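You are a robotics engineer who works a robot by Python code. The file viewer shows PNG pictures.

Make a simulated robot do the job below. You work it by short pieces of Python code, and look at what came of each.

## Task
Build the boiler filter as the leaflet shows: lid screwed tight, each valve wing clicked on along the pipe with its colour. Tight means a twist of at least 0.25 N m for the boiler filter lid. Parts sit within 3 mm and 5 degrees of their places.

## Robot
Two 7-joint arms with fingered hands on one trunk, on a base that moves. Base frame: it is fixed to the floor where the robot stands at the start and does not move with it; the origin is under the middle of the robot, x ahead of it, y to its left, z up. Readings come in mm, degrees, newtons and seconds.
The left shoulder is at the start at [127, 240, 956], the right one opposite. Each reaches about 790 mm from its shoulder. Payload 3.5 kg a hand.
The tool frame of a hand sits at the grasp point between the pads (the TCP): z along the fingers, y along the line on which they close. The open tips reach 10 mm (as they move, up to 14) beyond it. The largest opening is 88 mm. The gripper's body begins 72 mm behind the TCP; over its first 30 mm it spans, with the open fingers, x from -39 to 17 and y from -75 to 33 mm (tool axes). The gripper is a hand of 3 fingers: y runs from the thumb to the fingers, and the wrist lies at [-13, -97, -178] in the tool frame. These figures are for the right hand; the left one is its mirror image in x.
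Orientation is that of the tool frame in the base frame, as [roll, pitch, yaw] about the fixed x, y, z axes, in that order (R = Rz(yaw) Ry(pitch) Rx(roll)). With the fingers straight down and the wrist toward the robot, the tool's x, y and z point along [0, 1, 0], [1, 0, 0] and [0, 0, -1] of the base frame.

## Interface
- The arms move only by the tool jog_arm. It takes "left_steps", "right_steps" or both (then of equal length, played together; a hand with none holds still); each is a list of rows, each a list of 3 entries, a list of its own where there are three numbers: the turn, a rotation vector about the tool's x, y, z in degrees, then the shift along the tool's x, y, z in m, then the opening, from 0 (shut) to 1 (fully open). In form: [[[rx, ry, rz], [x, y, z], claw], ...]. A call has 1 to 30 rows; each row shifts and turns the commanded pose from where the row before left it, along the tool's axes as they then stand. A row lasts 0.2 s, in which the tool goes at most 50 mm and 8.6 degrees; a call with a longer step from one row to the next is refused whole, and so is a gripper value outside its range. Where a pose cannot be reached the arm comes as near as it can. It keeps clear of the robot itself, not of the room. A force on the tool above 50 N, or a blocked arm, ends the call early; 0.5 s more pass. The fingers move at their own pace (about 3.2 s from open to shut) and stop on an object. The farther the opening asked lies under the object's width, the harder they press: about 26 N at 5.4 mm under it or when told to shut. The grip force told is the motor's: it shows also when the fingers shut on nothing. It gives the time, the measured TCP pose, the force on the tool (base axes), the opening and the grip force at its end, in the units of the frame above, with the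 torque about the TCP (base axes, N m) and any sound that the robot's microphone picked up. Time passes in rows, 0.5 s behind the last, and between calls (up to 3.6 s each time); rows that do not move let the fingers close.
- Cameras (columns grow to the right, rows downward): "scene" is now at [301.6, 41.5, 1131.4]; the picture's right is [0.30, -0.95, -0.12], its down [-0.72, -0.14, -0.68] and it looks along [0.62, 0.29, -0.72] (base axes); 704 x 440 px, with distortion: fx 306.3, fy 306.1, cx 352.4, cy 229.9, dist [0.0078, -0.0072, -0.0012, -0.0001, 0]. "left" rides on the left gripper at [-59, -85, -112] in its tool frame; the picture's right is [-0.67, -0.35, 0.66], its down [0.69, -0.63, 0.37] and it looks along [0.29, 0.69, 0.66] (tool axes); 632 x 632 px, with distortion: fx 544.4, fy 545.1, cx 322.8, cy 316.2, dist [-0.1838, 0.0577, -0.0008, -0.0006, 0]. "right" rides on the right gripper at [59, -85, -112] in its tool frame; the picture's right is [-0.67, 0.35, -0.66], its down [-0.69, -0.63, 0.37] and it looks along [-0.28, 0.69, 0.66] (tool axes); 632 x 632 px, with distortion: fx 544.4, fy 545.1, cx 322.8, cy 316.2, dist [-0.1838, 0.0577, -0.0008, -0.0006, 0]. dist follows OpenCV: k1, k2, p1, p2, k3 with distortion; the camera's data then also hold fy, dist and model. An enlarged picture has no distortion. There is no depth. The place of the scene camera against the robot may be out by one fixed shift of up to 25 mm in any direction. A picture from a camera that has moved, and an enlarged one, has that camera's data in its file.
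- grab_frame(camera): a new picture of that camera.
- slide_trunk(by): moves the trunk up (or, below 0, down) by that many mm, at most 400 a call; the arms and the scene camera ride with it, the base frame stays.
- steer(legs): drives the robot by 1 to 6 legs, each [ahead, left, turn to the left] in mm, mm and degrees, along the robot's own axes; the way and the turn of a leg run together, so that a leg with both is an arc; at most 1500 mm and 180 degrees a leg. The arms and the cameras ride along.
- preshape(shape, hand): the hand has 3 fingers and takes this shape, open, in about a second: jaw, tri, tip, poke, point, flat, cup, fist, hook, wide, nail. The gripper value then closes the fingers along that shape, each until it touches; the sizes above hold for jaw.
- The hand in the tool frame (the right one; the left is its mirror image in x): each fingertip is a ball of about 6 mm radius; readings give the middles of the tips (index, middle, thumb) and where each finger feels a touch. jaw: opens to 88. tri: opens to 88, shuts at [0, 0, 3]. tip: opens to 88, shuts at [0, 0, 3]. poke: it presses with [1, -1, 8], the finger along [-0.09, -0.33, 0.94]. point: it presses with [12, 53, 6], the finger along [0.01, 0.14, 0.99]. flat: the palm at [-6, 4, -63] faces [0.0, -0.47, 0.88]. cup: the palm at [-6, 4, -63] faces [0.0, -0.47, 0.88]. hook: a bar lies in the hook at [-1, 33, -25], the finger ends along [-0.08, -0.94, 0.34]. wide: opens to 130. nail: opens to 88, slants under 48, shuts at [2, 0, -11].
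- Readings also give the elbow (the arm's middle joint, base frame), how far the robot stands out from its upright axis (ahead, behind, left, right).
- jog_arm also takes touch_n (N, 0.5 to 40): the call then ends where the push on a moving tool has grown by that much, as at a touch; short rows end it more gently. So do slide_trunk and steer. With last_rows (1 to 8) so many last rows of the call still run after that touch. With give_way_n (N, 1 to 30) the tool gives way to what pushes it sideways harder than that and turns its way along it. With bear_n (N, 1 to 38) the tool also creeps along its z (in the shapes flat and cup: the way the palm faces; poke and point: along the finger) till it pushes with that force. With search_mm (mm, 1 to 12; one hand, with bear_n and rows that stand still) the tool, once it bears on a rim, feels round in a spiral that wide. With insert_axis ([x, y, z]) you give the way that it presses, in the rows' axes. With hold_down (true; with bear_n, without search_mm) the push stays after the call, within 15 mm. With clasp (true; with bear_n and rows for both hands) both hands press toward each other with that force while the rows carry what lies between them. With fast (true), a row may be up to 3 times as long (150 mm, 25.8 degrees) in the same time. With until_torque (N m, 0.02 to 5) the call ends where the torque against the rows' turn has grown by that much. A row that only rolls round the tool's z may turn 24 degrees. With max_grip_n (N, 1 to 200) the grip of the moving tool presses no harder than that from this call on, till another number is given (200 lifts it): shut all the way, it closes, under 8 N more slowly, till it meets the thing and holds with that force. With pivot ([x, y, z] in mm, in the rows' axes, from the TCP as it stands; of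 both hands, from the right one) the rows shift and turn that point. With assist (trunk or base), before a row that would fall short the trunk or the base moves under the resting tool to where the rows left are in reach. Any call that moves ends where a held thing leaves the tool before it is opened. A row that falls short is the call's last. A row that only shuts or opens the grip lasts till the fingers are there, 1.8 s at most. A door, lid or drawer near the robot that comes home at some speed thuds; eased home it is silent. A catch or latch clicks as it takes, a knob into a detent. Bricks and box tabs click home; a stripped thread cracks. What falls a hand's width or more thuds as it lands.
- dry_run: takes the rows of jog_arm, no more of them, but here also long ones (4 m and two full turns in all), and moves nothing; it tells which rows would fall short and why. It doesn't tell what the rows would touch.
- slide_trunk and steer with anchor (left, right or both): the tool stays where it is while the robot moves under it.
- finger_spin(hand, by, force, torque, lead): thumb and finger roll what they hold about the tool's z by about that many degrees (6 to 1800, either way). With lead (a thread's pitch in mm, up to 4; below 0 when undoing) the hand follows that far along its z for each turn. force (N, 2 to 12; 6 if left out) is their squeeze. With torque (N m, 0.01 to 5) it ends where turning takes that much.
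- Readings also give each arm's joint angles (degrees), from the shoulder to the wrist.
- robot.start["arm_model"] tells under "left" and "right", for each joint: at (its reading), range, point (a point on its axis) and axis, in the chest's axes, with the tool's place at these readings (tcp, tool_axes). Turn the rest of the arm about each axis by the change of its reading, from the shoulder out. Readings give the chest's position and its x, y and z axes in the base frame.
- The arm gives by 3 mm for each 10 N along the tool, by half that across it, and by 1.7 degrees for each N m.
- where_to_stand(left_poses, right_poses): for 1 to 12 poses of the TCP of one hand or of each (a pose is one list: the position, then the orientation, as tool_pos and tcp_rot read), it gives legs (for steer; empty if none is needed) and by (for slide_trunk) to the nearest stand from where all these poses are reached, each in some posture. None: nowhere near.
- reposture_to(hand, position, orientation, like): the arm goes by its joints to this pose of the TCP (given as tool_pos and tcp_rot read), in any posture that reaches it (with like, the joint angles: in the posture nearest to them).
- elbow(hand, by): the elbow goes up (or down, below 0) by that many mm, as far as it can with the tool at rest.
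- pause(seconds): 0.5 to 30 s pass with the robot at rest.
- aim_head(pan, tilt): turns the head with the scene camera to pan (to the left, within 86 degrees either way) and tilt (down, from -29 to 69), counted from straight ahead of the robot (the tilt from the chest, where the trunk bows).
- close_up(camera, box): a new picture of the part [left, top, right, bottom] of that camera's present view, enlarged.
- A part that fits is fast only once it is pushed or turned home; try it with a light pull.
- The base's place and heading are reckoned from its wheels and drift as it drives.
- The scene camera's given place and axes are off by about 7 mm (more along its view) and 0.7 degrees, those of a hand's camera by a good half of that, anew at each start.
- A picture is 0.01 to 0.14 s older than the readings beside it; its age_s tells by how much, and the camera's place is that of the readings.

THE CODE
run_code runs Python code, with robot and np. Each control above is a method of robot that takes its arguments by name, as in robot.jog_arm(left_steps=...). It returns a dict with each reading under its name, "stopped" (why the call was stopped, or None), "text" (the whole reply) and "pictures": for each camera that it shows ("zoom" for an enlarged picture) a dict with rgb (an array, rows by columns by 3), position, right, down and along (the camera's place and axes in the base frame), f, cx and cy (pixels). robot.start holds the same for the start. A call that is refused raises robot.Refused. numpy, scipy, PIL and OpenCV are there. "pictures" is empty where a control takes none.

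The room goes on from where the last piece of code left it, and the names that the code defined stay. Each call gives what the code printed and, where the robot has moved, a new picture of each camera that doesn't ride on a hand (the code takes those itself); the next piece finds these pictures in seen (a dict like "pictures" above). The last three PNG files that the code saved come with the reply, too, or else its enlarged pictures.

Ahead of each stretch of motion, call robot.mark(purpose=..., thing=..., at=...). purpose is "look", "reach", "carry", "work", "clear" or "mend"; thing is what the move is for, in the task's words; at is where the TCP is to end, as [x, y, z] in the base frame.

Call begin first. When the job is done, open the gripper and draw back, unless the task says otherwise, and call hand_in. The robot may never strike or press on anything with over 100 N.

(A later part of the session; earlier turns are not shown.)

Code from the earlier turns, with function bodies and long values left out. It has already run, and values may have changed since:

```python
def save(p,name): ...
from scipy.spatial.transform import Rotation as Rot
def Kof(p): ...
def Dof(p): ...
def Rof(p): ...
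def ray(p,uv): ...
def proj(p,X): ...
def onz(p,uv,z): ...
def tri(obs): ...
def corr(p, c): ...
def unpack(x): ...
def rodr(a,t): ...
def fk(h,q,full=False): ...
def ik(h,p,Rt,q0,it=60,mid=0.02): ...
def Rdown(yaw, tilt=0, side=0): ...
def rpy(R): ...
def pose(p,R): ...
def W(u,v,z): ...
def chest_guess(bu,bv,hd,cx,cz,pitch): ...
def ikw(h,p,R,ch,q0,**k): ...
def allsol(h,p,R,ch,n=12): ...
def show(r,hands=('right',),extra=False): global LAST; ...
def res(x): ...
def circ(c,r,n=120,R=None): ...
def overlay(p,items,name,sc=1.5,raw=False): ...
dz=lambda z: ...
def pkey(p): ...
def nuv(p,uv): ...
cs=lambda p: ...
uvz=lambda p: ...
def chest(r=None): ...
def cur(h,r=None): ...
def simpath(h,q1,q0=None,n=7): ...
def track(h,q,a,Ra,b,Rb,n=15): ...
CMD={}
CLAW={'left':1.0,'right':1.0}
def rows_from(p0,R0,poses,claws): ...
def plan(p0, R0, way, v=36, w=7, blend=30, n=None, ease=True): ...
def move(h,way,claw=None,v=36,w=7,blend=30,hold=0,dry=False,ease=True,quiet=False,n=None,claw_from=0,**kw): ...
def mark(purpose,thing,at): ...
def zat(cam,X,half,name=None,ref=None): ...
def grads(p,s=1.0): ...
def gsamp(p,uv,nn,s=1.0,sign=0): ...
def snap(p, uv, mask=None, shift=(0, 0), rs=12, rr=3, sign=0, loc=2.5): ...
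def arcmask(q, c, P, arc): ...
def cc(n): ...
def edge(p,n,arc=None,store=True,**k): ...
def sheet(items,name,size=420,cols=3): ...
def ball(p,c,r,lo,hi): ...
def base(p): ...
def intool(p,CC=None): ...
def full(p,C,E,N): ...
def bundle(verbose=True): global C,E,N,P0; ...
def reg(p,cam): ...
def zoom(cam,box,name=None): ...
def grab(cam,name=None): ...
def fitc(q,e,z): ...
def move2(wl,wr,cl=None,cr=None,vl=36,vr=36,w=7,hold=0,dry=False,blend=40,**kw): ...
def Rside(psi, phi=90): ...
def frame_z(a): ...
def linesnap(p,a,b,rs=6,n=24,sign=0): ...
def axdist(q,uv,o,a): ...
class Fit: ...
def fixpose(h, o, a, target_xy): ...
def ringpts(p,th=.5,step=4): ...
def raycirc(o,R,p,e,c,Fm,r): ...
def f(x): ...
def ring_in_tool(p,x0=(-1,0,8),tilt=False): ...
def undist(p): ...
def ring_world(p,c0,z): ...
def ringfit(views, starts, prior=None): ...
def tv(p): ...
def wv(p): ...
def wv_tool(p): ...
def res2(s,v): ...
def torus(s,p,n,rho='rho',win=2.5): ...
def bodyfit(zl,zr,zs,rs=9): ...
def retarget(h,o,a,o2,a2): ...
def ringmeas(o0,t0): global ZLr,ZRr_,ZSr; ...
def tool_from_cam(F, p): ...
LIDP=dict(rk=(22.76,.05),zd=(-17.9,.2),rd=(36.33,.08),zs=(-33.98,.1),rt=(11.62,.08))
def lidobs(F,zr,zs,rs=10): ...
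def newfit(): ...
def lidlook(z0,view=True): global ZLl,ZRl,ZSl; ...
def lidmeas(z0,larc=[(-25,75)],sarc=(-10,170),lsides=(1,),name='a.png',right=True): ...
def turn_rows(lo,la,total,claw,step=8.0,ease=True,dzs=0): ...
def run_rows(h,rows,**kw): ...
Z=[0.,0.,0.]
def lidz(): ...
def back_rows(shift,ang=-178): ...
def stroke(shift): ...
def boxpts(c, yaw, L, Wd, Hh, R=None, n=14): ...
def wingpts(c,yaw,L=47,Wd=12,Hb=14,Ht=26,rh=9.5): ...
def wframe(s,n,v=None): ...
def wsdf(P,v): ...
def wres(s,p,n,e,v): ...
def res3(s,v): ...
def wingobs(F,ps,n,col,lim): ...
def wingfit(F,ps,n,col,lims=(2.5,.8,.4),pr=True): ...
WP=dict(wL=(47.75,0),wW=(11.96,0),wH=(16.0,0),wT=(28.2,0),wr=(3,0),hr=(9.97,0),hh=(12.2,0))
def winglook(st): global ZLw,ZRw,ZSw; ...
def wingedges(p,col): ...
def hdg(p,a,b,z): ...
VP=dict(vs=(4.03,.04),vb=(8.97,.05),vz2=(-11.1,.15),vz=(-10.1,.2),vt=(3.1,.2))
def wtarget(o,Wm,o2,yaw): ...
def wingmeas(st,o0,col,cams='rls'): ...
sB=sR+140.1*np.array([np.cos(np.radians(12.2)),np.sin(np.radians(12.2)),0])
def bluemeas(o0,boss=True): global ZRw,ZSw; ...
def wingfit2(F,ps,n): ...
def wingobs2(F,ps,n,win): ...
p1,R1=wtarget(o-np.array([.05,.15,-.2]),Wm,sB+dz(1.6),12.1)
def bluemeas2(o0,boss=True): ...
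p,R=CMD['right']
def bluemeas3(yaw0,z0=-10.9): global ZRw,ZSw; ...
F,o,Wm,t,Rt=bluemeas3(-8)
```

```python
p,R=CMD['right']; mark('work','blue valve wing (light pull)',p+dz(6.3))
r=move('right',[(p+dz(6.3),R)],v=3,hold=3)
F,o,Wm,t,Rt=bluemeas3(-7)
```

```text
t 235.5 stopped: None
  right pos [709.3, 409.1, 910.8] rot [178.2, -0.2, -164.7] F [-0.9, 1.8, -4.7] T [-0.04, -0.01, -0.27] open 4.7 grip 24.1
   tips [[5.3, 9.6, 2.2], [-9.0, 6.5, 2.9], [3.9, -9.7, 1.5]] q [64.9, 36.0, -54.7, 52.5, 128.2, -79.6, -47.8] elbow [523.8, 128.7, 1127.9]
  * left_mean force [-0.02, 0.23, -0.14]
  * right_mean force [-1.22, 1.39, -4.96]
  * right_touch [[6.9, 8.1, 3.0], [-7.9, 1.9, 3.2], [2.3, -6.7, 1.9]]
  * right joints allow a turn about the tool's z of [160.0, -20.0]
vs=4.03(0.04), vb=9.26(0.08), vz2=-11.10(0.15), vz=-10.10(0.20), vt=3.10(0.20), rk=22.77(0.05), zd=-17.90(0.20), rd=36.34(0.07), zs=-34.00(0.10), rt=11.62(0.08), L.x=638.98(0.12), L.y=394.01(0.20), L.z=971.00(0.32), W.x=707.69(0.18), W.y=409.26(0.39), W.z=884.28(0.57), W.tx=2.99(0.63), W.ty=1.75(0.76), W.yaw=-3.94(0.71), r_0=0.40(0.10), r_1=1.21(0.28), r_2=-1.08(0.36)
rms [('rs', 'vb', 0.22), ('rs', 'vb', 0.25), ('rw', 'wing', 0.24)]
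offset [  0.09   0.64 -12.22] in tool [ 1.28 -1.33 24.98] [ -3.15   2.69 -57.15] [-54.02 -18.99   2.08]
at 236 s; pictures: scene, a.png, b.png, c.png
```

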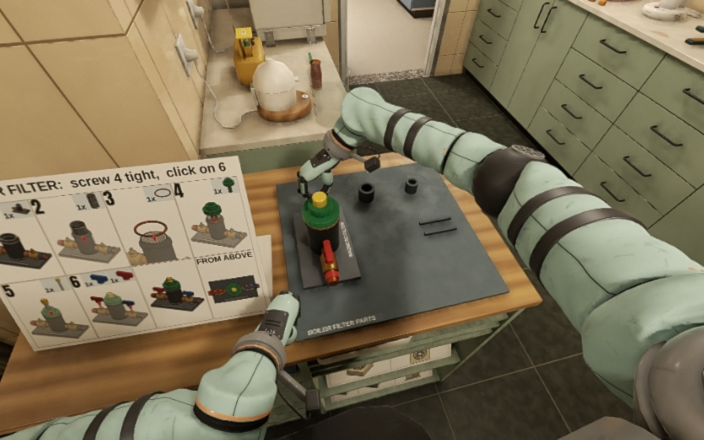

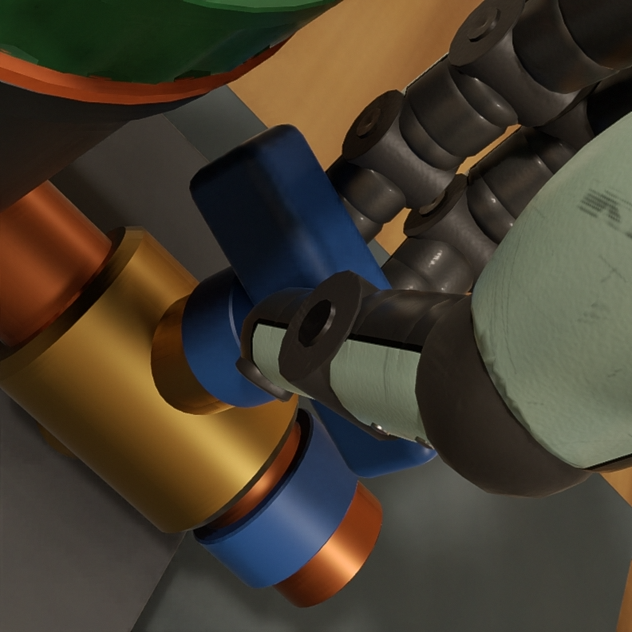

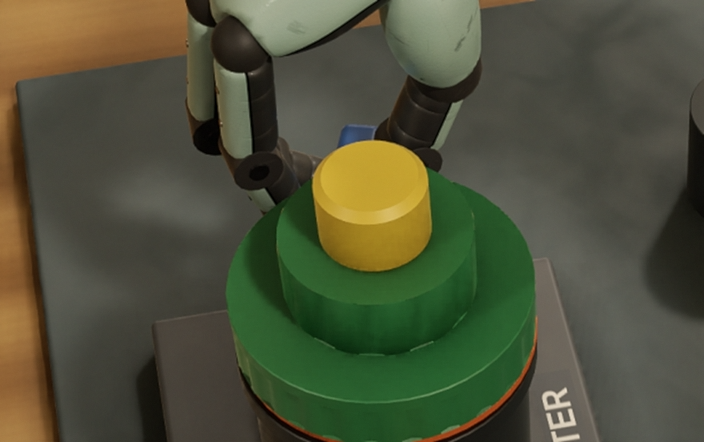

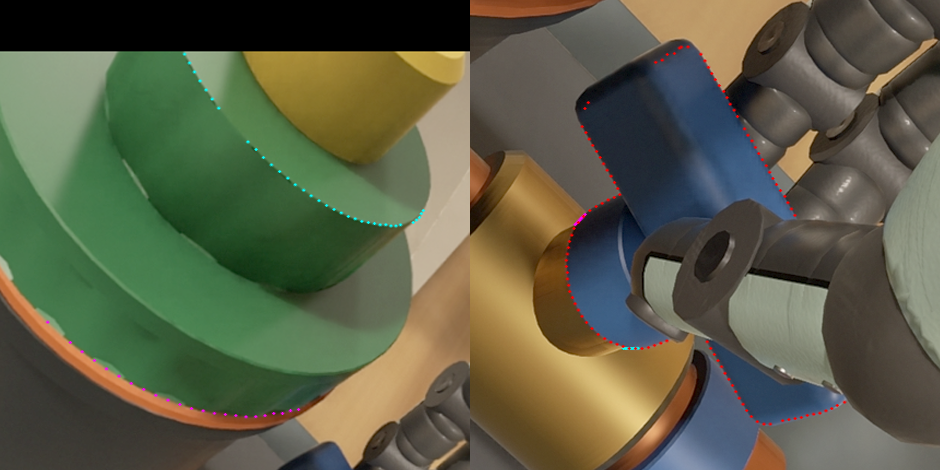

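```python
Lb=zoom('left',[150,60,590,500])
p,R=CMD['right']; mark('mend','blue valve wing (pull it off to set it straight)',p+dz(18))
r=move('right',[(p+dz(8),R)],v=1.5,hold=2,touch_n=14)
La=zoom('left',[150,60,590,500],'b.png'); zat('right',sB+dz(8),42,'a.png'); zoom('scene',[270,160,400,295],'c.png');
```

```text
t 238.0 stopped: None
  right pos [710.4, 407.3, 918.7] rot [178.1, -0.2, -164.3] F [0.1, -0.4, -0.5] T [0.04, 0.0, 0.03] open 5.0 grip 24.5
   tips [[10.2, 7.1, 2.7], [-6.9, 8.2, 3.1], [0.1, -11.9, 1.9]] q [65.6, 36.4, -54.5, 52.9, 128.8, -80.7, -47.0] elbow [524.1, 132.4, 1133.3]
  * left_mean force [0.18, -0.07, 0.22]
  * right_mean force [0.07, -0.08, 0.66]
  * right_touch [[10.1, 3.7, 1.7], [-7.5, 5.2, 2.4], [-1.0, -7.3, 2.2]]
  * right joints allow a turn about the tool's z of [160.0, -20.0]
  * heard pop
at 238 s; pictures: scene, b.png, a.png, c.png
```

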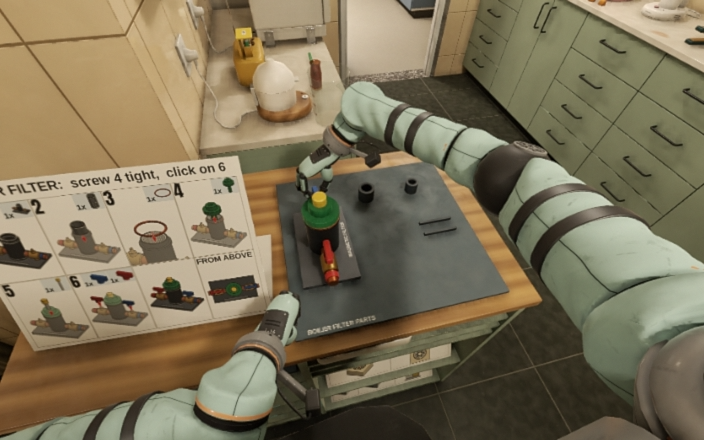

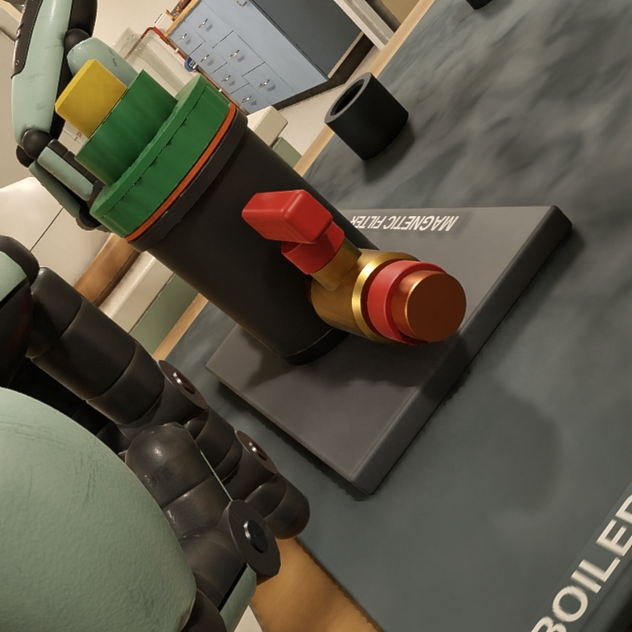

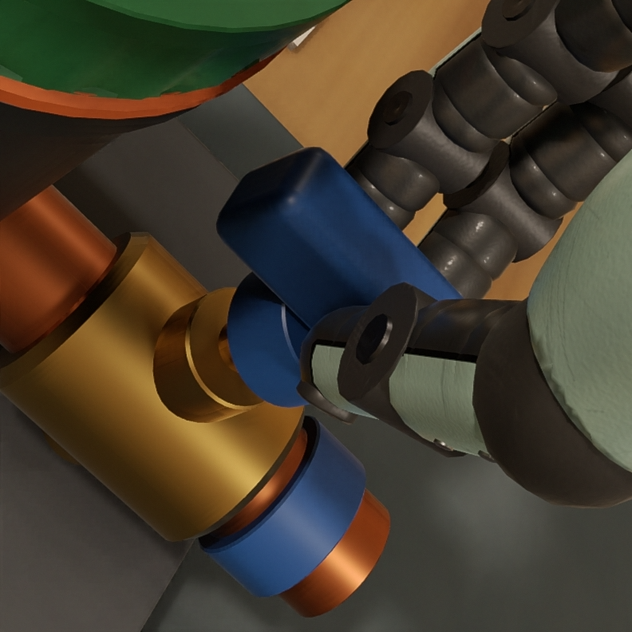

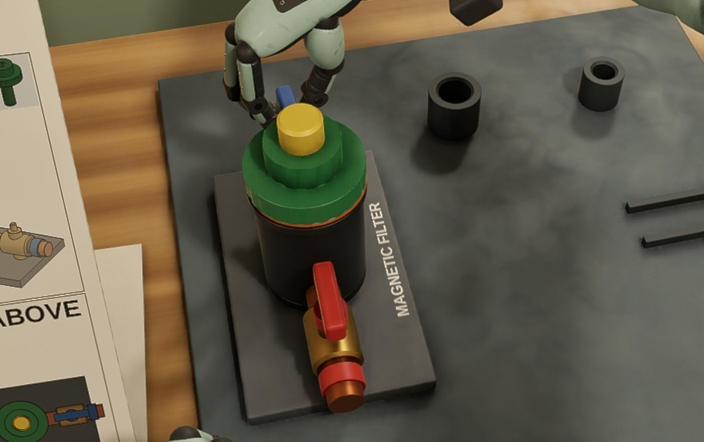

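```python
p,R=CMD['right']
r=move('right',[(p+dz(8),R)],v=5)
wo=np.array([2,-2.3,23.3]); wR=np.array([[-1,0,0],[0,1,0],[0,0,-1.]]).T
F,o,Wm=bluemeas(sB+dz(6)); t,Rt=tool_from_cam(F,ZRw); wo=Rt.T@(o-t); wR=Rt.T@Wm
wingfit2(F,[ZRw,ZSw],'W'); F.view('c.png')
o,Wm=wframe(F,'W'); t,Rt=tool_from_cam(F,ZRw); print('offset',o-sB,'in tool',Rt.T@(o-t),np.degrees(Rt.T@Wm[:,2]),np.degrees(Rt.T@Wm[:,0]))
```

```text
t 239.3 stopped: None
  right pos [709.8, 407.2, 927.0] rot [178.1, -0.2, -164.3] F [-0.4, 0.0, -0.4] T [0.0, 0.03, 0.0] open 4.8 grip 24.2
   tips [[2.3, 9.7, 3.2], [-10.9, 5.1, 1.4], [3.0, -10.2, 2.2]] q [65.9, 37.3, -54.4, 54.3, 129.1, -81.2, -45.7] elbow [527.1, 127.6, 1136.0]
  * right_touch [[4.9, 6.4, 2.9], [-8.9, 2.1, 2.1], [2.1, -6.8, 1.5]]
  * right joints allow a turn about the tool's z of [160.0, -20.0]
vs=4.03(0.04), vb=8.95(0.05), vz2=-11.11(0.15), vz=-10.10(0.20), vt=3.10(0.20), rk=22.79(0.05), zd=-17.97(0.18), rd=36.32(0.06), zs=-33.95(0.10), rt=11.62(0.08), L.x=638.97(0.16), L.y=393.97(0.25), L.z=971.02(0.39), W.x=708.04(0.20), W.y=407.32(0.32), W.z=904.18(0.46), W.tx=2.90(0.83), W.ty=-0.67(0.63), W.yaw=9.26(0.86), r_0=-0.41(0.13), r_1=1.39(0.29), r_2=-0.62(0.46), s_0=-0.40(0.68), s_1=0.01(0.26), s_2=-1.15(0.77)
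rms [('rc', 'vb', 0.16), ('rw', 'wing', 0.18), ('sw', 'wing', 0.23)]
offset [ 0.45 -1.3   7.68] in tool [ 0.87 -1.98 22.34] [ -2.41   0.47 -57.24] [-56.89  -6.41   2.34]
vs=4.03(0.04), vb=8.95(0.05), vz2=-11.11(0.15), vz=-10.10(0.20), vt=3.10(0.20), rk=22.80(0.05), zd=-17.96(0.18), rd=36.33(0.06), zs=-33.95(0.10), rt=11.62(0.08), L.x=638.96(0.16), L.y=393.96(0.25), L.z=971.06(0.40), W.x=708.10(0.20), W.y=407.71(0.35), W.z=903.84(0.48), W.tx=3.67(0.50), W.ty=-2.27(0.70), W.yaw=4.62(0.85), r_0=-0.41(0.13), r_1=1.36(0.28), r_2=-0.57(0.46), s_0=-0.61(0.72), s_1=-0.03(0.25), s_2=-0.90(0.81)
rms [('rc', 'vb', 0.16), ('rw', 'wing', 0.23), ('sw', 'wing', 2.88)]
offset [ 0.5  -0.91  7.34] in tool [ 0.7  -1.61 22.73] [ -2.72  -1.27 -57.22] [-56.17 -10.9    2.91]
at 239 s; pictures: scene, a.png, b.png, c.png
```

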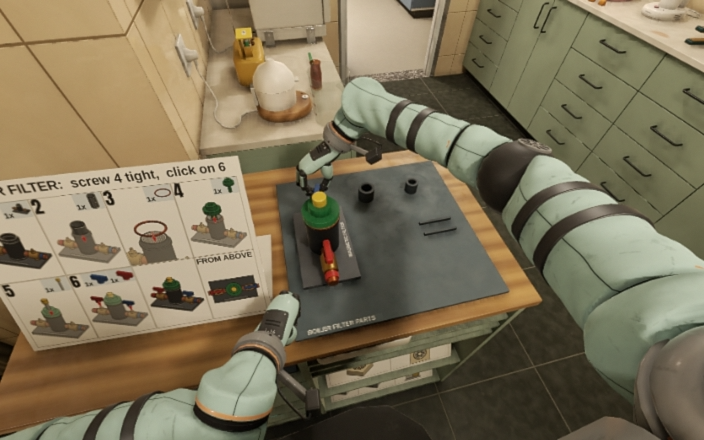

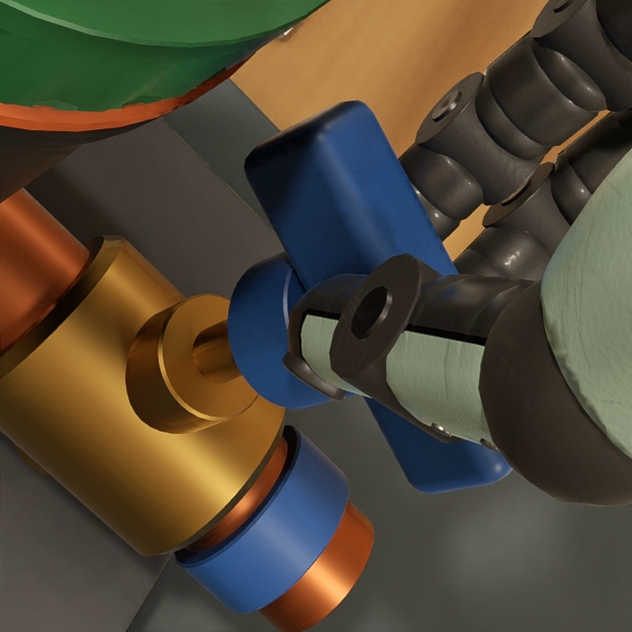

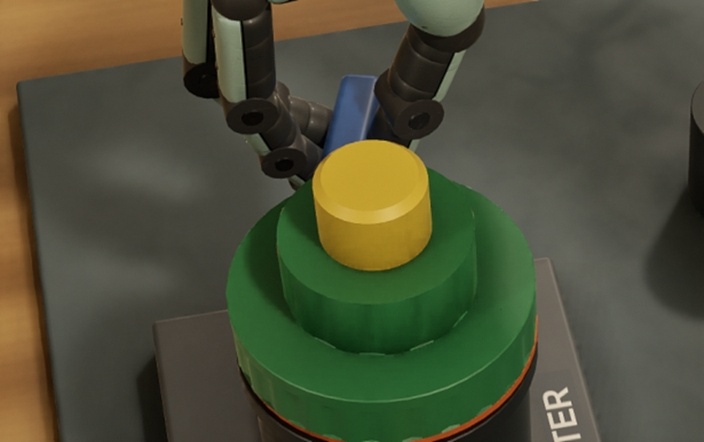

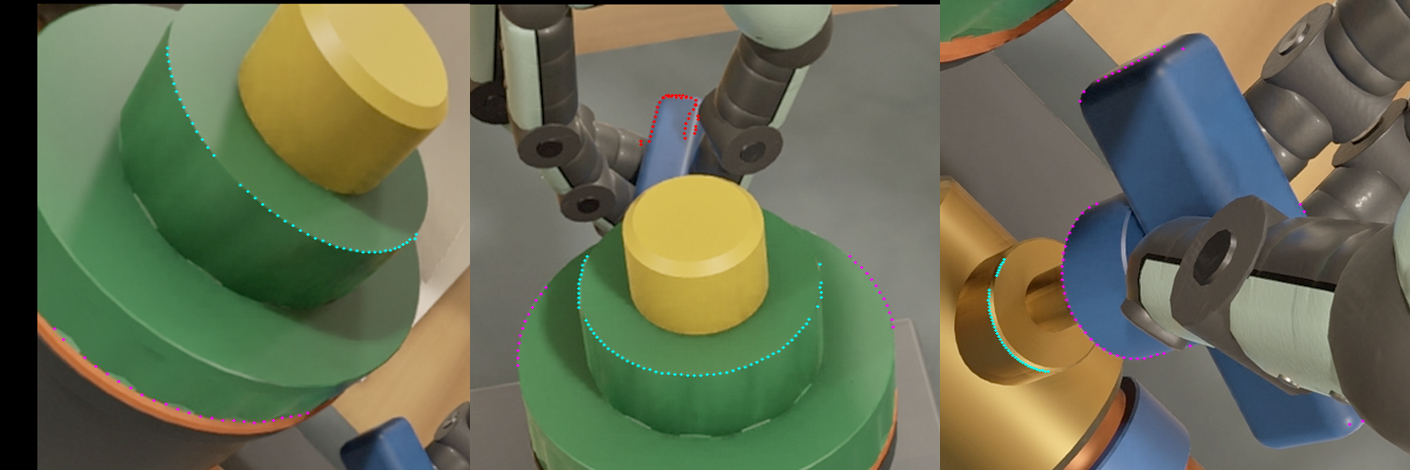

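```python
def inhand(name=None):
    p=zoom('right',[200,300,430,530],name); best=None; pm,Rm=cur('right'); e=wingedges(p,'b')
    F=Fit(); F.par(**WP); F.cam(p); t,Rt=tool_from_cam(F,p)
    for k in F.pr:
        if '[' in k: F.pr[k]=(0,0)
    F.obj('W',t+Rt@[1,-1.7,22.8],(2,1.5,1),st=2); F.par(**{'W.yaw':(5,30)})
    sc=[]
    for y in range(-25,40,3): F.v['W.yaw']=y; sc.append((np.minimum(np.abs(wres(F,p,'W',e,F.v)),1.5).sum(),y))
    F.v['W.yaw']=min(sc)[1]; wingfit(F,[p],'W','b',(2.5,1),pr=False)
    for w in (6,3): wingobs2(F,[p],'W',w); F.solve(False)
    o,Wm=wframe(F,'W'); print('yaw',round(F.v['W.yaw'],1),'tilt',round(F.v['W.tx'],1),round(F.v['W.ty'],1),'in tool',Rt.T@(o-t))
    return p,F,Rt.T@(o-t),Rt.T@Wm
it=[]
p,F,wo,wR=inhand(); it.append((p,[F.ob[0][5]]))
for i in range(2):
    r=robot.jog_arm(right_steps=[[Z,Z,0.0]]*3,max_grip_n=12); LAST=r; print(r['t'],r['right_fingertips'],r['right_opening'],r['right_grip_force'])
    p,F,wo,wR=inhand(); it.append((p,[F.ob[0][5]]))
sheet(it,'a.png')
```

```text
yaw -5.9 tilt 3.3 -0.3 in tool [ 0.64 -1.71 22.91]
240.4 [[3.8, 9.4, 2.6], [-8.8, 7.6, 2.7], [-0.1, -10.8, 1.8]] 7.1 12.5
yaw 8.7 tilt 6.5 2.3 in tool [ 1.03 -2.08 22.99]
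241.1 [[3.8, 9.4, 2.6], [-8.8, 7.6, 2.7], [-0.1, -10.8, 1.8]] 7.3 12.3
yaw 8.7 tilt 6.7 2.2 in tool [ 1.07 -2.12 22.91]
at 241 s; pictures: scene, a.png
```

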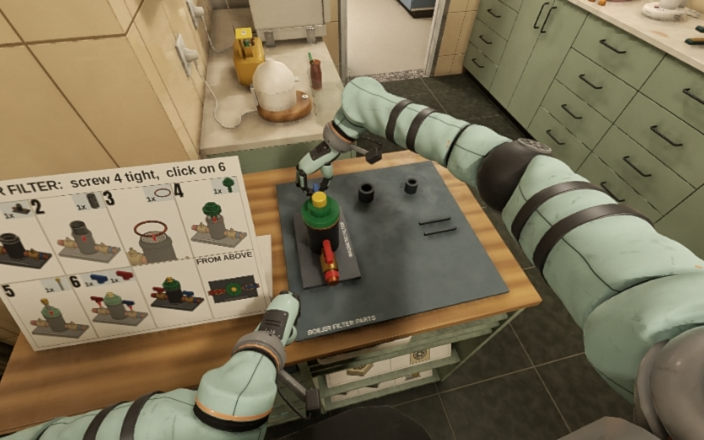

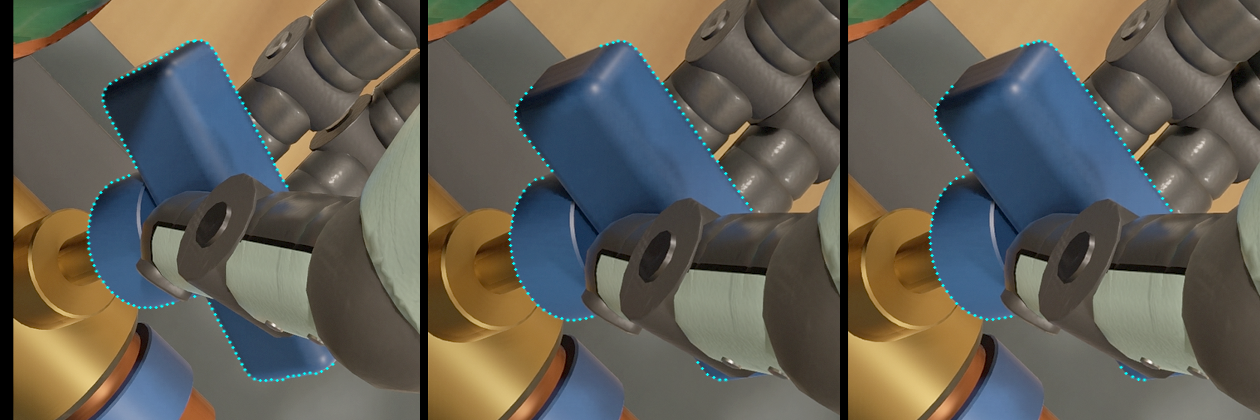

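```python
import inspect
print(cur('right'))
print(CMD['right'], CLAW)
print(wo, wR)
```

```text
(array([709.9, 407.5, 927.2]), array([[-0.96, -0.27, -0.01],
       [-0.27,  0.96,  0.03],
       [ 0.  ,  0.03, -1.  ]]))
(array([709.25, 407.78, 927.14]), array([[-0.96, -0.27, -0.01],
       [-0.27,  0.96,  0.03],
       [ 0.  ,  0.03, -1.  ]])) {'left': 0.0, 'right': 0}
[ 1.07 -2.12 22.91] [[-0.99 -0.12 -0.12]
 [-0.13  0.99  0.04]
 [ 0.11  0.05 -0.99]]
at 241 s; pictures: none, as the robot has not moved
```

```python
p_,F_,wo,wR=inhand('d.png')
F,o,Wm=bluemeas2(sB+dz(7.5))
print({k:round(F.v[k],2) for k in F.v if k.startswith('W.')})
```

```text
yaw 8.6 tilt 6.6 2.1 in tool [ 1.07 -2.13 22.9 ]
vs=4.03(0.04), vb=8.95(0.05), vz2=-11.11(0.15), vz=-10.10(0.20), vt=3.10(0.20), rk=22.78(0.04), zd=-17.95(0.17), rd=36.34(0.06), zs=-33.96(0.10), rt=11.62(0.08), L.x=638.85(0.17), L.y=394.03(0.26), L.z=970.99(0.40), W.x=708.16(0.20), W.y=407.40(0.34), W.z=903.91(0.44), W.tx=6.49(0.46), W.ty=2.16(0.51), W.yaw=8.45(0.50), r_0=-0.26(0.14), r_1=1.22(0.29), r_2=-0.31(0.45), s_0=-0.54(0.70), s_1=0.04(0.26), s_2=-1.03(0.77)
rms [('rc', 'vb', 0.16), ('sw', 'wing', 0.76)]
offset [ 0.56 -1.22  7.41] in tool [ 0.99 -1.99 23.07] [ -6.61   2.21 -56.87] [-56.46  -7.5    6.27]
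{'W.x': 708.16, 'W.y': 407.4, 'W.z': 903.91, 'W.tx': 6.49, 'W.ty': 2.16, 'W.yaw': 8.45}
at 241 s; pictures: a.png, b.png, c.png
```

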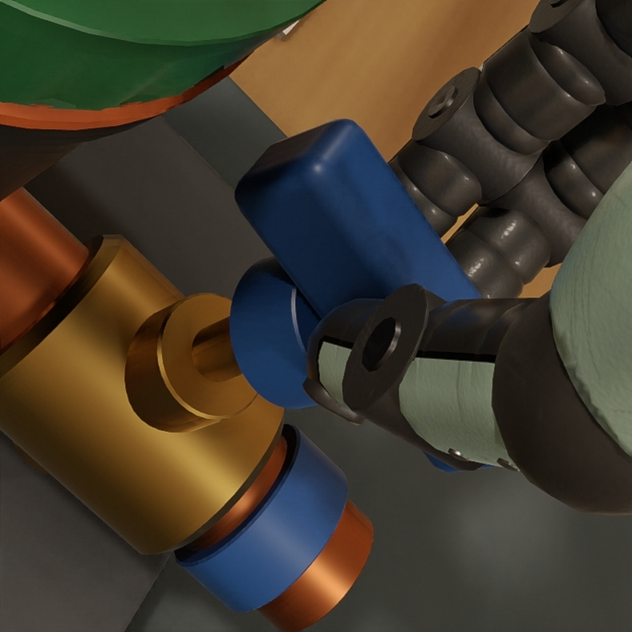

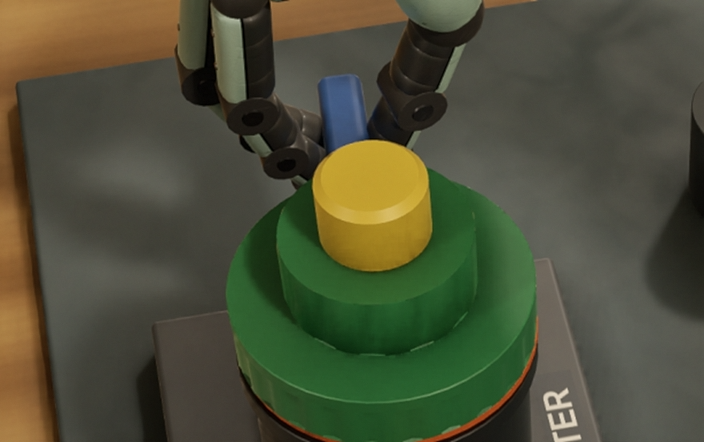

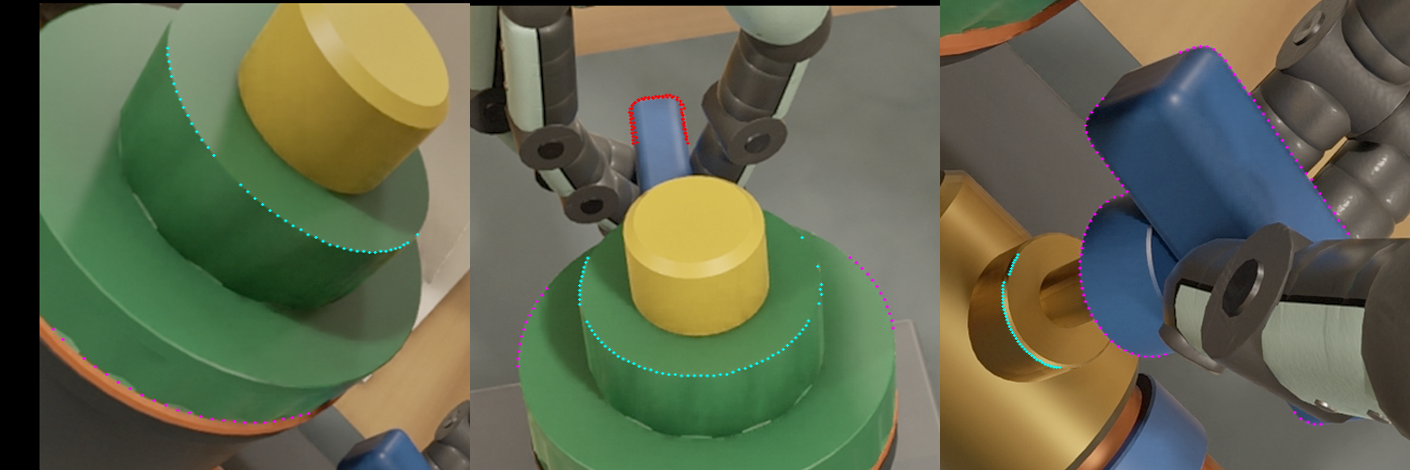

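```python
p1,R1=wtarget(o,Wm,sB+dz(1.8),12.1)
print(p1,Rot.from_matrix(R1).as_euler('xyz',degrees=True))
move('right',[(p1,R1),(p1-dz(17),R1)],v=4,w=2.5,dry=True)
mark('mend','blue valve wing',p1)
r=move('right',[(p1,R1)],v=3,w=2.0)
F,o,Wm=bluemeas2(sB+dz(1.8))
```

```text
[706.1  408.06 921.56] [ 177.91    6.63 -160.58]
10 every row is in reach
right fingertips at the last pose, as now bent (base frame): [[699.0, 415.0, 901.0], [712.0, 419.0, 903.0], [710.0, 398.0, 902.0]]
t 242.5 stopped: None
  right pos [707.5, 407.0, 922.3] rot [177.9, 6.5, -160.6] F [0.6, -0.1, 0.2] T [0.0, 0.02, 0.0] open 7.3 grip 12.3
   tips [[3.8, 9.4, 2.6], [-8.8, 7.6, 2.7], [-0.1, -10.8, 1.8]] q [62.6, 39.5, -52.9, 61.6, 124.1, -76.0, -50.9] elbow [519.6, 112.8, 1128.7]
  * right_touch [[4.0, 6.1, 3.2], [-9.1, 4.1, 3.2], [-1.0, -6.6, 2.0]]
  * right joints allow a turn about the tool's z of [200.0, -40.0]
vs=4.03(0.04), vb=8.96(0.05), vz2=-11.13(0.15), vz=-10.10(0.20), vt=3.10(0.20), rk=22.78(0.05), zd=-17.95(0.17), rd=36.36(0.06), zs=-33.99(0.10), rt=11.62(0.08), L.x=638.93(0.17), L.y=394.11(0.31), L.z=971.10(0.41), W.x=707.59(0.21), W.y=408.96(0.38), W.z=898.12(0.45), W.tx=-0.38(0.48), W.ty=0.71(0.52), W.yaw=11.42(0.52), r_0=-0.64(0.16), r_1=1.97(0.33), r_2=-0.37(0.45), s_0=-0.95(0.68), s_1=0.12(0.31), s_2=-0.48(0.73)
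rms [('rc', 'vb', 0.16), ('rw', 'wing', 0.21), ('sw', 'wing', 0.84)]
offset [-0.01  0.33  1.63] in tool [ 0.88 -1.97 23.45] [ -6.45   2.92 -56.86] [-56.39  -8.19   5.97]
at 243 s; pictures: scene, a.png, b.png, c.png
```

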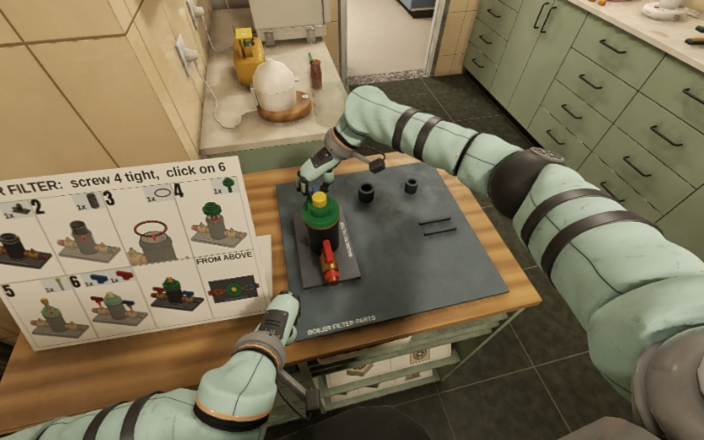

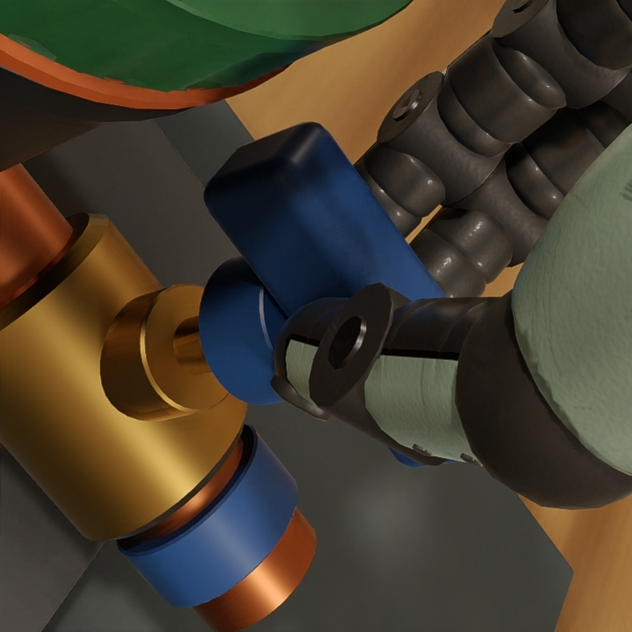

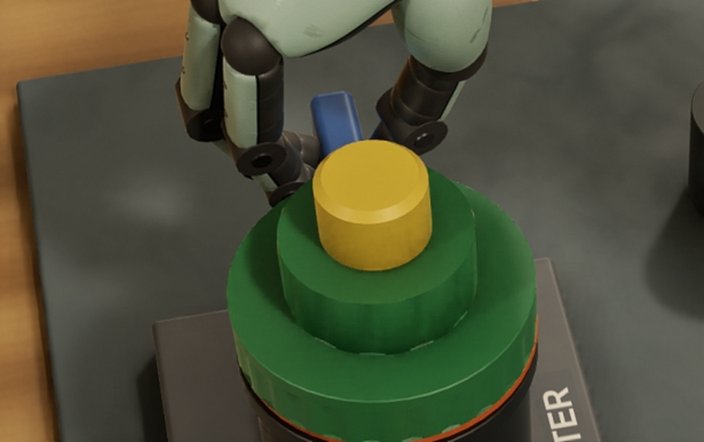

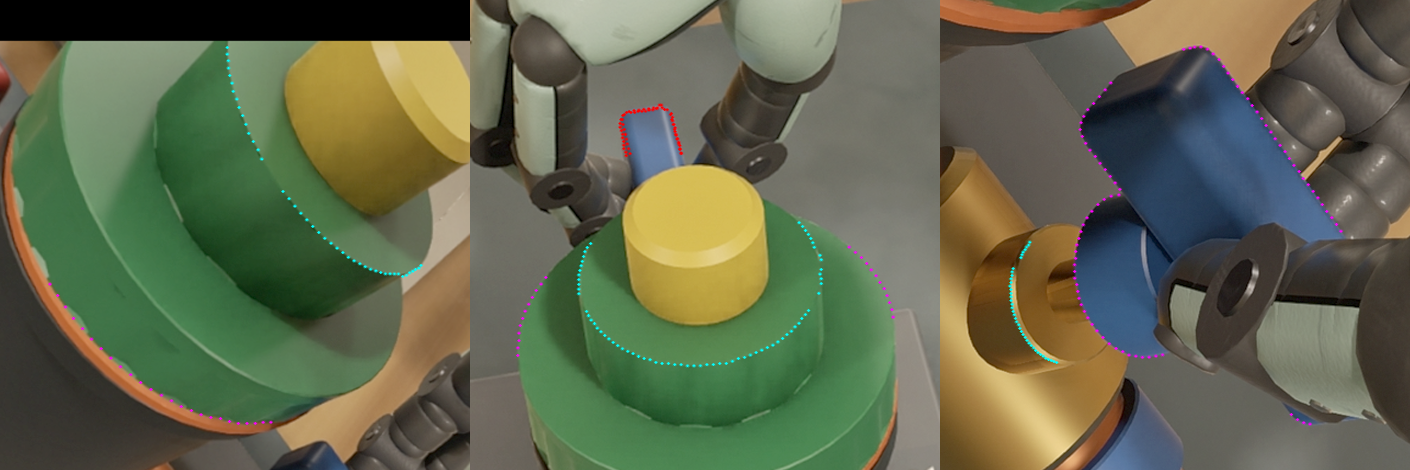

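```python
t,Rt=tool_from_cam(F,ZRw); wo=Rt.T@(o-t); wR=Rt.T@Wm
p,R=CMD['right']
R2=Rot.from_euler('z',0.9,degrees=True).as_matrix()@R
p2=p+np.array([0,-0.1,-6.5])
mark('work','blue valve wing',p+dz(-14))
r=move('right',[(p2,R2)],v=1.6,w=1,touch_n=4)
print(r['text'][-600:])
F,o,Wm,t,Rt=bluemeas3(12,-4.5)
```

```text
t 244.2 stopped: None
  right pos [705.3, 407.8, 915.5] rot [177.9, 6.9, -159.6] F [0.4, 0.8, -0.7] T [0.03, 0.02, 0.03] open 7.3 grip 11.9
   tips [[3.8, 9.4, 2.6], [-8.8, 7.6, 2.7], [-1.1, -11.1, 2.3]] q [62.2, 38.9, -52.7, 60.6, 124.1, -76.2, -52.7] elbow [521.8, 113.7, 1121.4]
  * right_touch [[4.1, 5.5, 2.1], [-9.3, 4.4, 3.5], [-1.0, -7.2, 3.0]]
  * right joints allow a turn about the tool's z of [200.0, -30.0]
w
right_fingertips: [[3.8, 9.4, 2.6], [-8.8, 7.6, 2.7], [-1.1, -11.1, 2.3]]
right_touch: [[4.1, 5.5, 2.1], [-9.3, 4.4, 3.5], [-1.0, -7.2, 3.0]]
right_joint angles: [62.2, 38.9, -52.7, 60.6, 124.1, -76.2, -52.7]
right_elbow: [521.8, 113.7, 1121.4]
right joints allow a turn about the tool's z of: [200.0, -30.0]
trunk travel left (down, up): [-296.0, 159.0]
robot x, y, heading: [117.1, 348.8, 19.2]
stands out: [627.0, 256.0, 384.0, 432.0]
chest position: [108.9, 349.9, 1221.6]
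chest axes: [[0.9419, 0.3284, -0.0708], [-0.3292, 0.9443, 0.0005], [0.067, 0.0229, 0.9975]]
head pan, tilt: [-20.1, 49.0]
vs=4.03(0.04), vb=8.60(0.07), vz2=-11.10(0.15), vz=-10.10(0.20), vt=3.10(0.20), rk=22.77(0.05), zd=-17.90(0.20), rd=36.38(0.09), zs=-34.10(0.18), rt=11.62(0.08), L.x=639.28(0.21), L.y=393.83(0.34), L.z=970.97(0.30), W.x=707.73(0.23), W.y=408.36(0.48), W.z=890.54(0.88), W.tx=4.63(0.63), W.ty=2.88(1.52), W.yaw=20.20(1.04), r_0=0.74(0.16), r_1=0.99(0.44), r_2=-0.50(0.37)
rms [('rc', 'rd', 0.17), ('rw', 'wing', 0.22)]
offset [ 0.13 -0.26 -5.96] in tool [ 0.82 -1.62 24.43] [-12.11   3.13 -55.91] [-56.    -0.79  12.08]
at 244 s; pictures: scene, a.png, b.png, c.png
```

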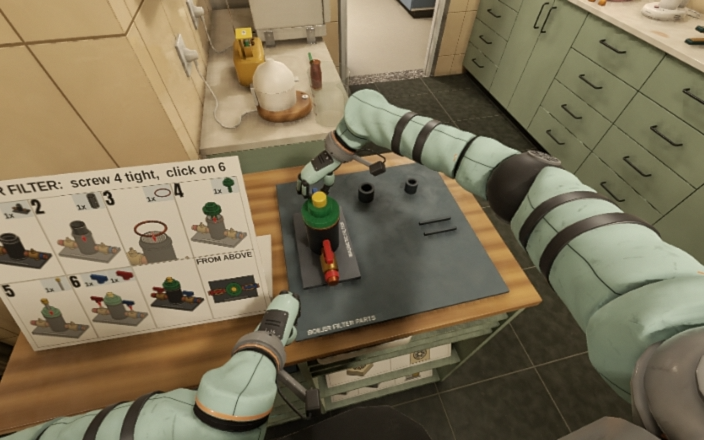

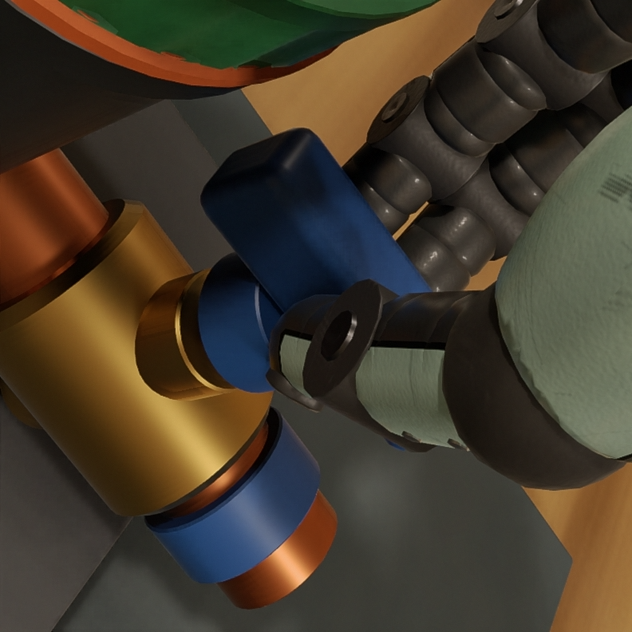

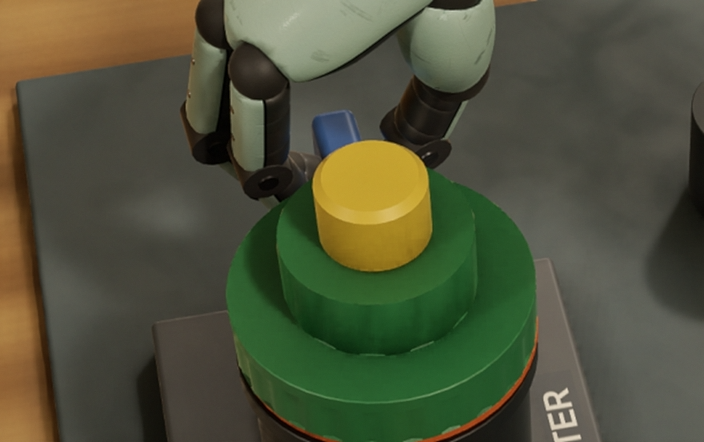

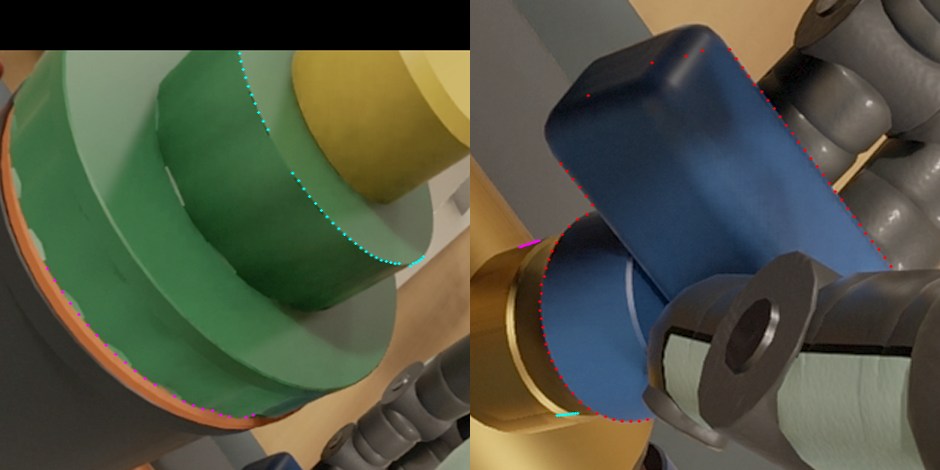

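```python
def bluemeas4(scene=True,z0=-5,st=1.5):
    global ZRw,ZSw
    ZRw=zat('right',sB+dz(8),42,'a.png'); ZSw=zat('scene',sB+dz(5),60,'b.png'); Ru=undist(grab('right'))
    F=Fit(); F.par(**WP); F.par(**VP); F.par(**LIDP); F.obj('V',sB,(0,0,0),st=0); F.obj('L',np.r_[638.95,394.05,970.9],(.15,.2,.3),st=0)
    F.obj('W',sB+dz(z0),(.5,.5,2),st=st); F.par(**{'W.yaw':(12,10)})
    F.circle(Ru,'L',0,'rk',(-60,85),rs=14,rr=3); F.circle(ZSw,'L',0,'rk',(-120,120),rs=8,rr=1); F.solve(False)
    F.circle(Ru,'L','zs','rd',(-15,60),rs=4,rr=1); F.circle(ZSw,'L','zd','rd',[(-125,-90),(90,125)],rs=3,rr=1)
    if z0>-8: F.circle(ZRw,'V','vz2','vb',(-60,60),rs=8,rr=1,sign=-1)
    F.solve(False)
    wingfit2(F,[ZRw,ZSw] if scene else [ZRw],'W')
    F.view('c.png'); o,Wm=wframe(F,'W'); t,Rt=tool_from_cam(F,ZRw); print('offset',o-sB,'in tool',Rt.T@(o-t),np.degrees(Rt.T@Wm[:,2]),np.degrees(Rt.T@Wm[:,0]))
    return F,o,Wm,t,Rt
F,o,Wm,t,Rt=bluemeas4()
```

```text
vs=4.03(0.04), vb=8.98(0.05), vz2=-11.13(0.15), vz=-10.10(0.20), vt=3.10(0.20), rk=22.79(0.05), zd=-18.04(0.20), rd=36.34(0.06), zs=-34.02(0.10), rt=11.62(0.08), L.x=638.99(0.12), L.y=394.06(0.17), L.z=971.13(0.25), W.x=707.58(0.18), W.y=408.65(0.27), W.z=891.21(0.31), W.tx=-0.33(0.46), W.ty=-0.24(0.47), W.yaw=13.89(0.53), r_0=0.34(0.11), r_1=1.49(0.24), r_2=-0.57(0.31), s_0=-0.77(0.65), s_1=-0.02(0.18), s_2=-0.43(0.70)
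rms [('rw', 'wing', 0.19), ('sw', 'wing', 2.81)]
offset [-0.02  0.03 -5.29] in tool [ 0.57 -1.88 23.7 ] [ -6.45   1.97 -56.9 ] [-56.56  -6.77   6.18]
at 244 s; pictures: a.png, b.png, c.png
```

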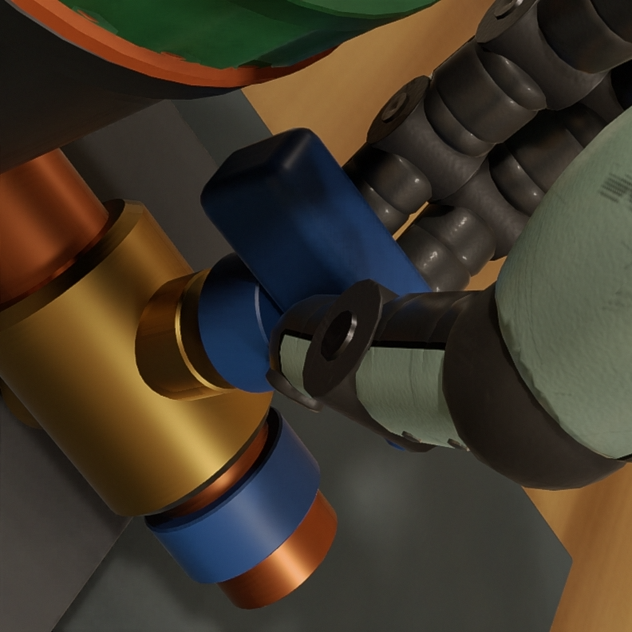

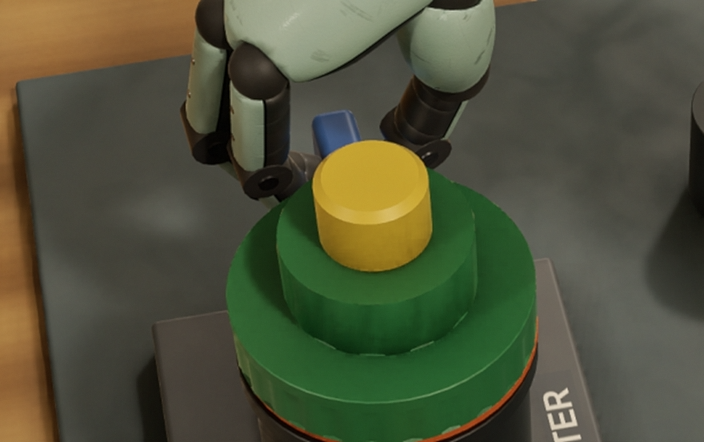

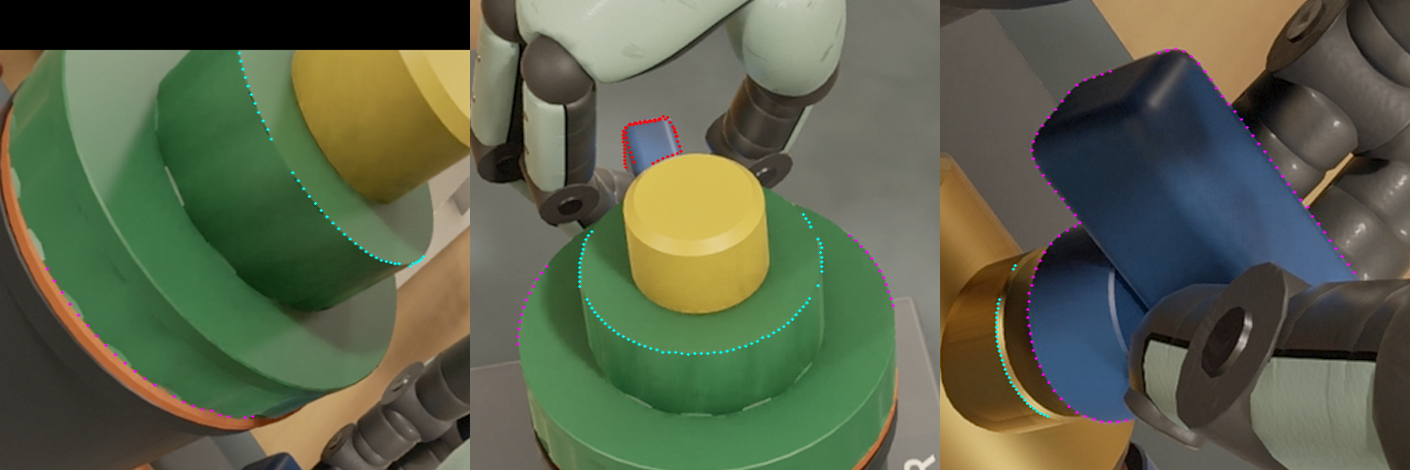

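```python
wo=Rt.T@(o-t); wR=Rt.T@Wm
p,R=CMD['right']
R2=Rot.from_euler('z',-1.2,degrees=True).as_matrix()@R
p2=p+np.array([0.2,0.0,-5.5])
r=move('right',[(p+np.array([0.1,0,-2.5]),R2),(p2,R2)],v=1.3,w=1,blend=1,touch_n=3)
print([l for l in r['text'].split('\n') if 'heard' in l or 'sound' in l])
F,o,Wm,t,Rt=bluemeas4(scene=False,z0=-9.5)
```

```text
t 246.0 stopped: None
  right pos [704.8, 407.7, 911.0] rot [177.8, 6.7, -160.4] F [-0.6, -0.2, 2.1] T [0.0, 0.01, 0.02] open 7.4 grip 11.7
   tips [[5.9, 9.1, 2.4], [-8.8, 7.6, 2.7], [-1.1, -11.1, 2.3]] q [61.7, 38.6, -52.7, 60.4, 123.3, -75.2, -52.5] elbow [519.7, 113.0, 1121.1]
  * right_touch [[5.8, 4.9, 3.3], [-9.3, 4.9, 3.4], [-1.0, -7.2, 1.6]]
  * right joints allow a turn about the tool's z of [200.0, -30.0]
[]
vs=4.03(0.04), vb=8.97(0.05), vz2=-11.10(0.15), vz=-10.10(0.20), vt=3.10(0.20), rk=22.78(0.05), zd=-18.06(0.21), rd=36.33(0.07), zs=-34.00(0.10), rt=11.62(0.08), L.x=638.98(0.15), L.y=394.02(0.19), L.z=971.02(0.32), W.x=707.23(0.27), W.y=408.61(0.40), W.z=886.86(0.66), W.tx=-0.23(0.46), W.ty=0.41(0.96), W.yaw=17.59(0.66), r_0=0.15(0.18), r_1=2.05(0.31), r_2=-0.65(0.35), s_0=-0.33(0.68), s_1=0.02(0.22), s_2=-0.93(0.79)
rms [('rw', 'wing', 0.19)]
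offset [-0.37 -0.02 -9.64] in tool [ 1.23 -2.41 22.95] [ -6.7    2.62 -56.84] [-56.87  -2.17   6.61]
at 246 s; pictures: scene, a.png, b.png, c.png
```

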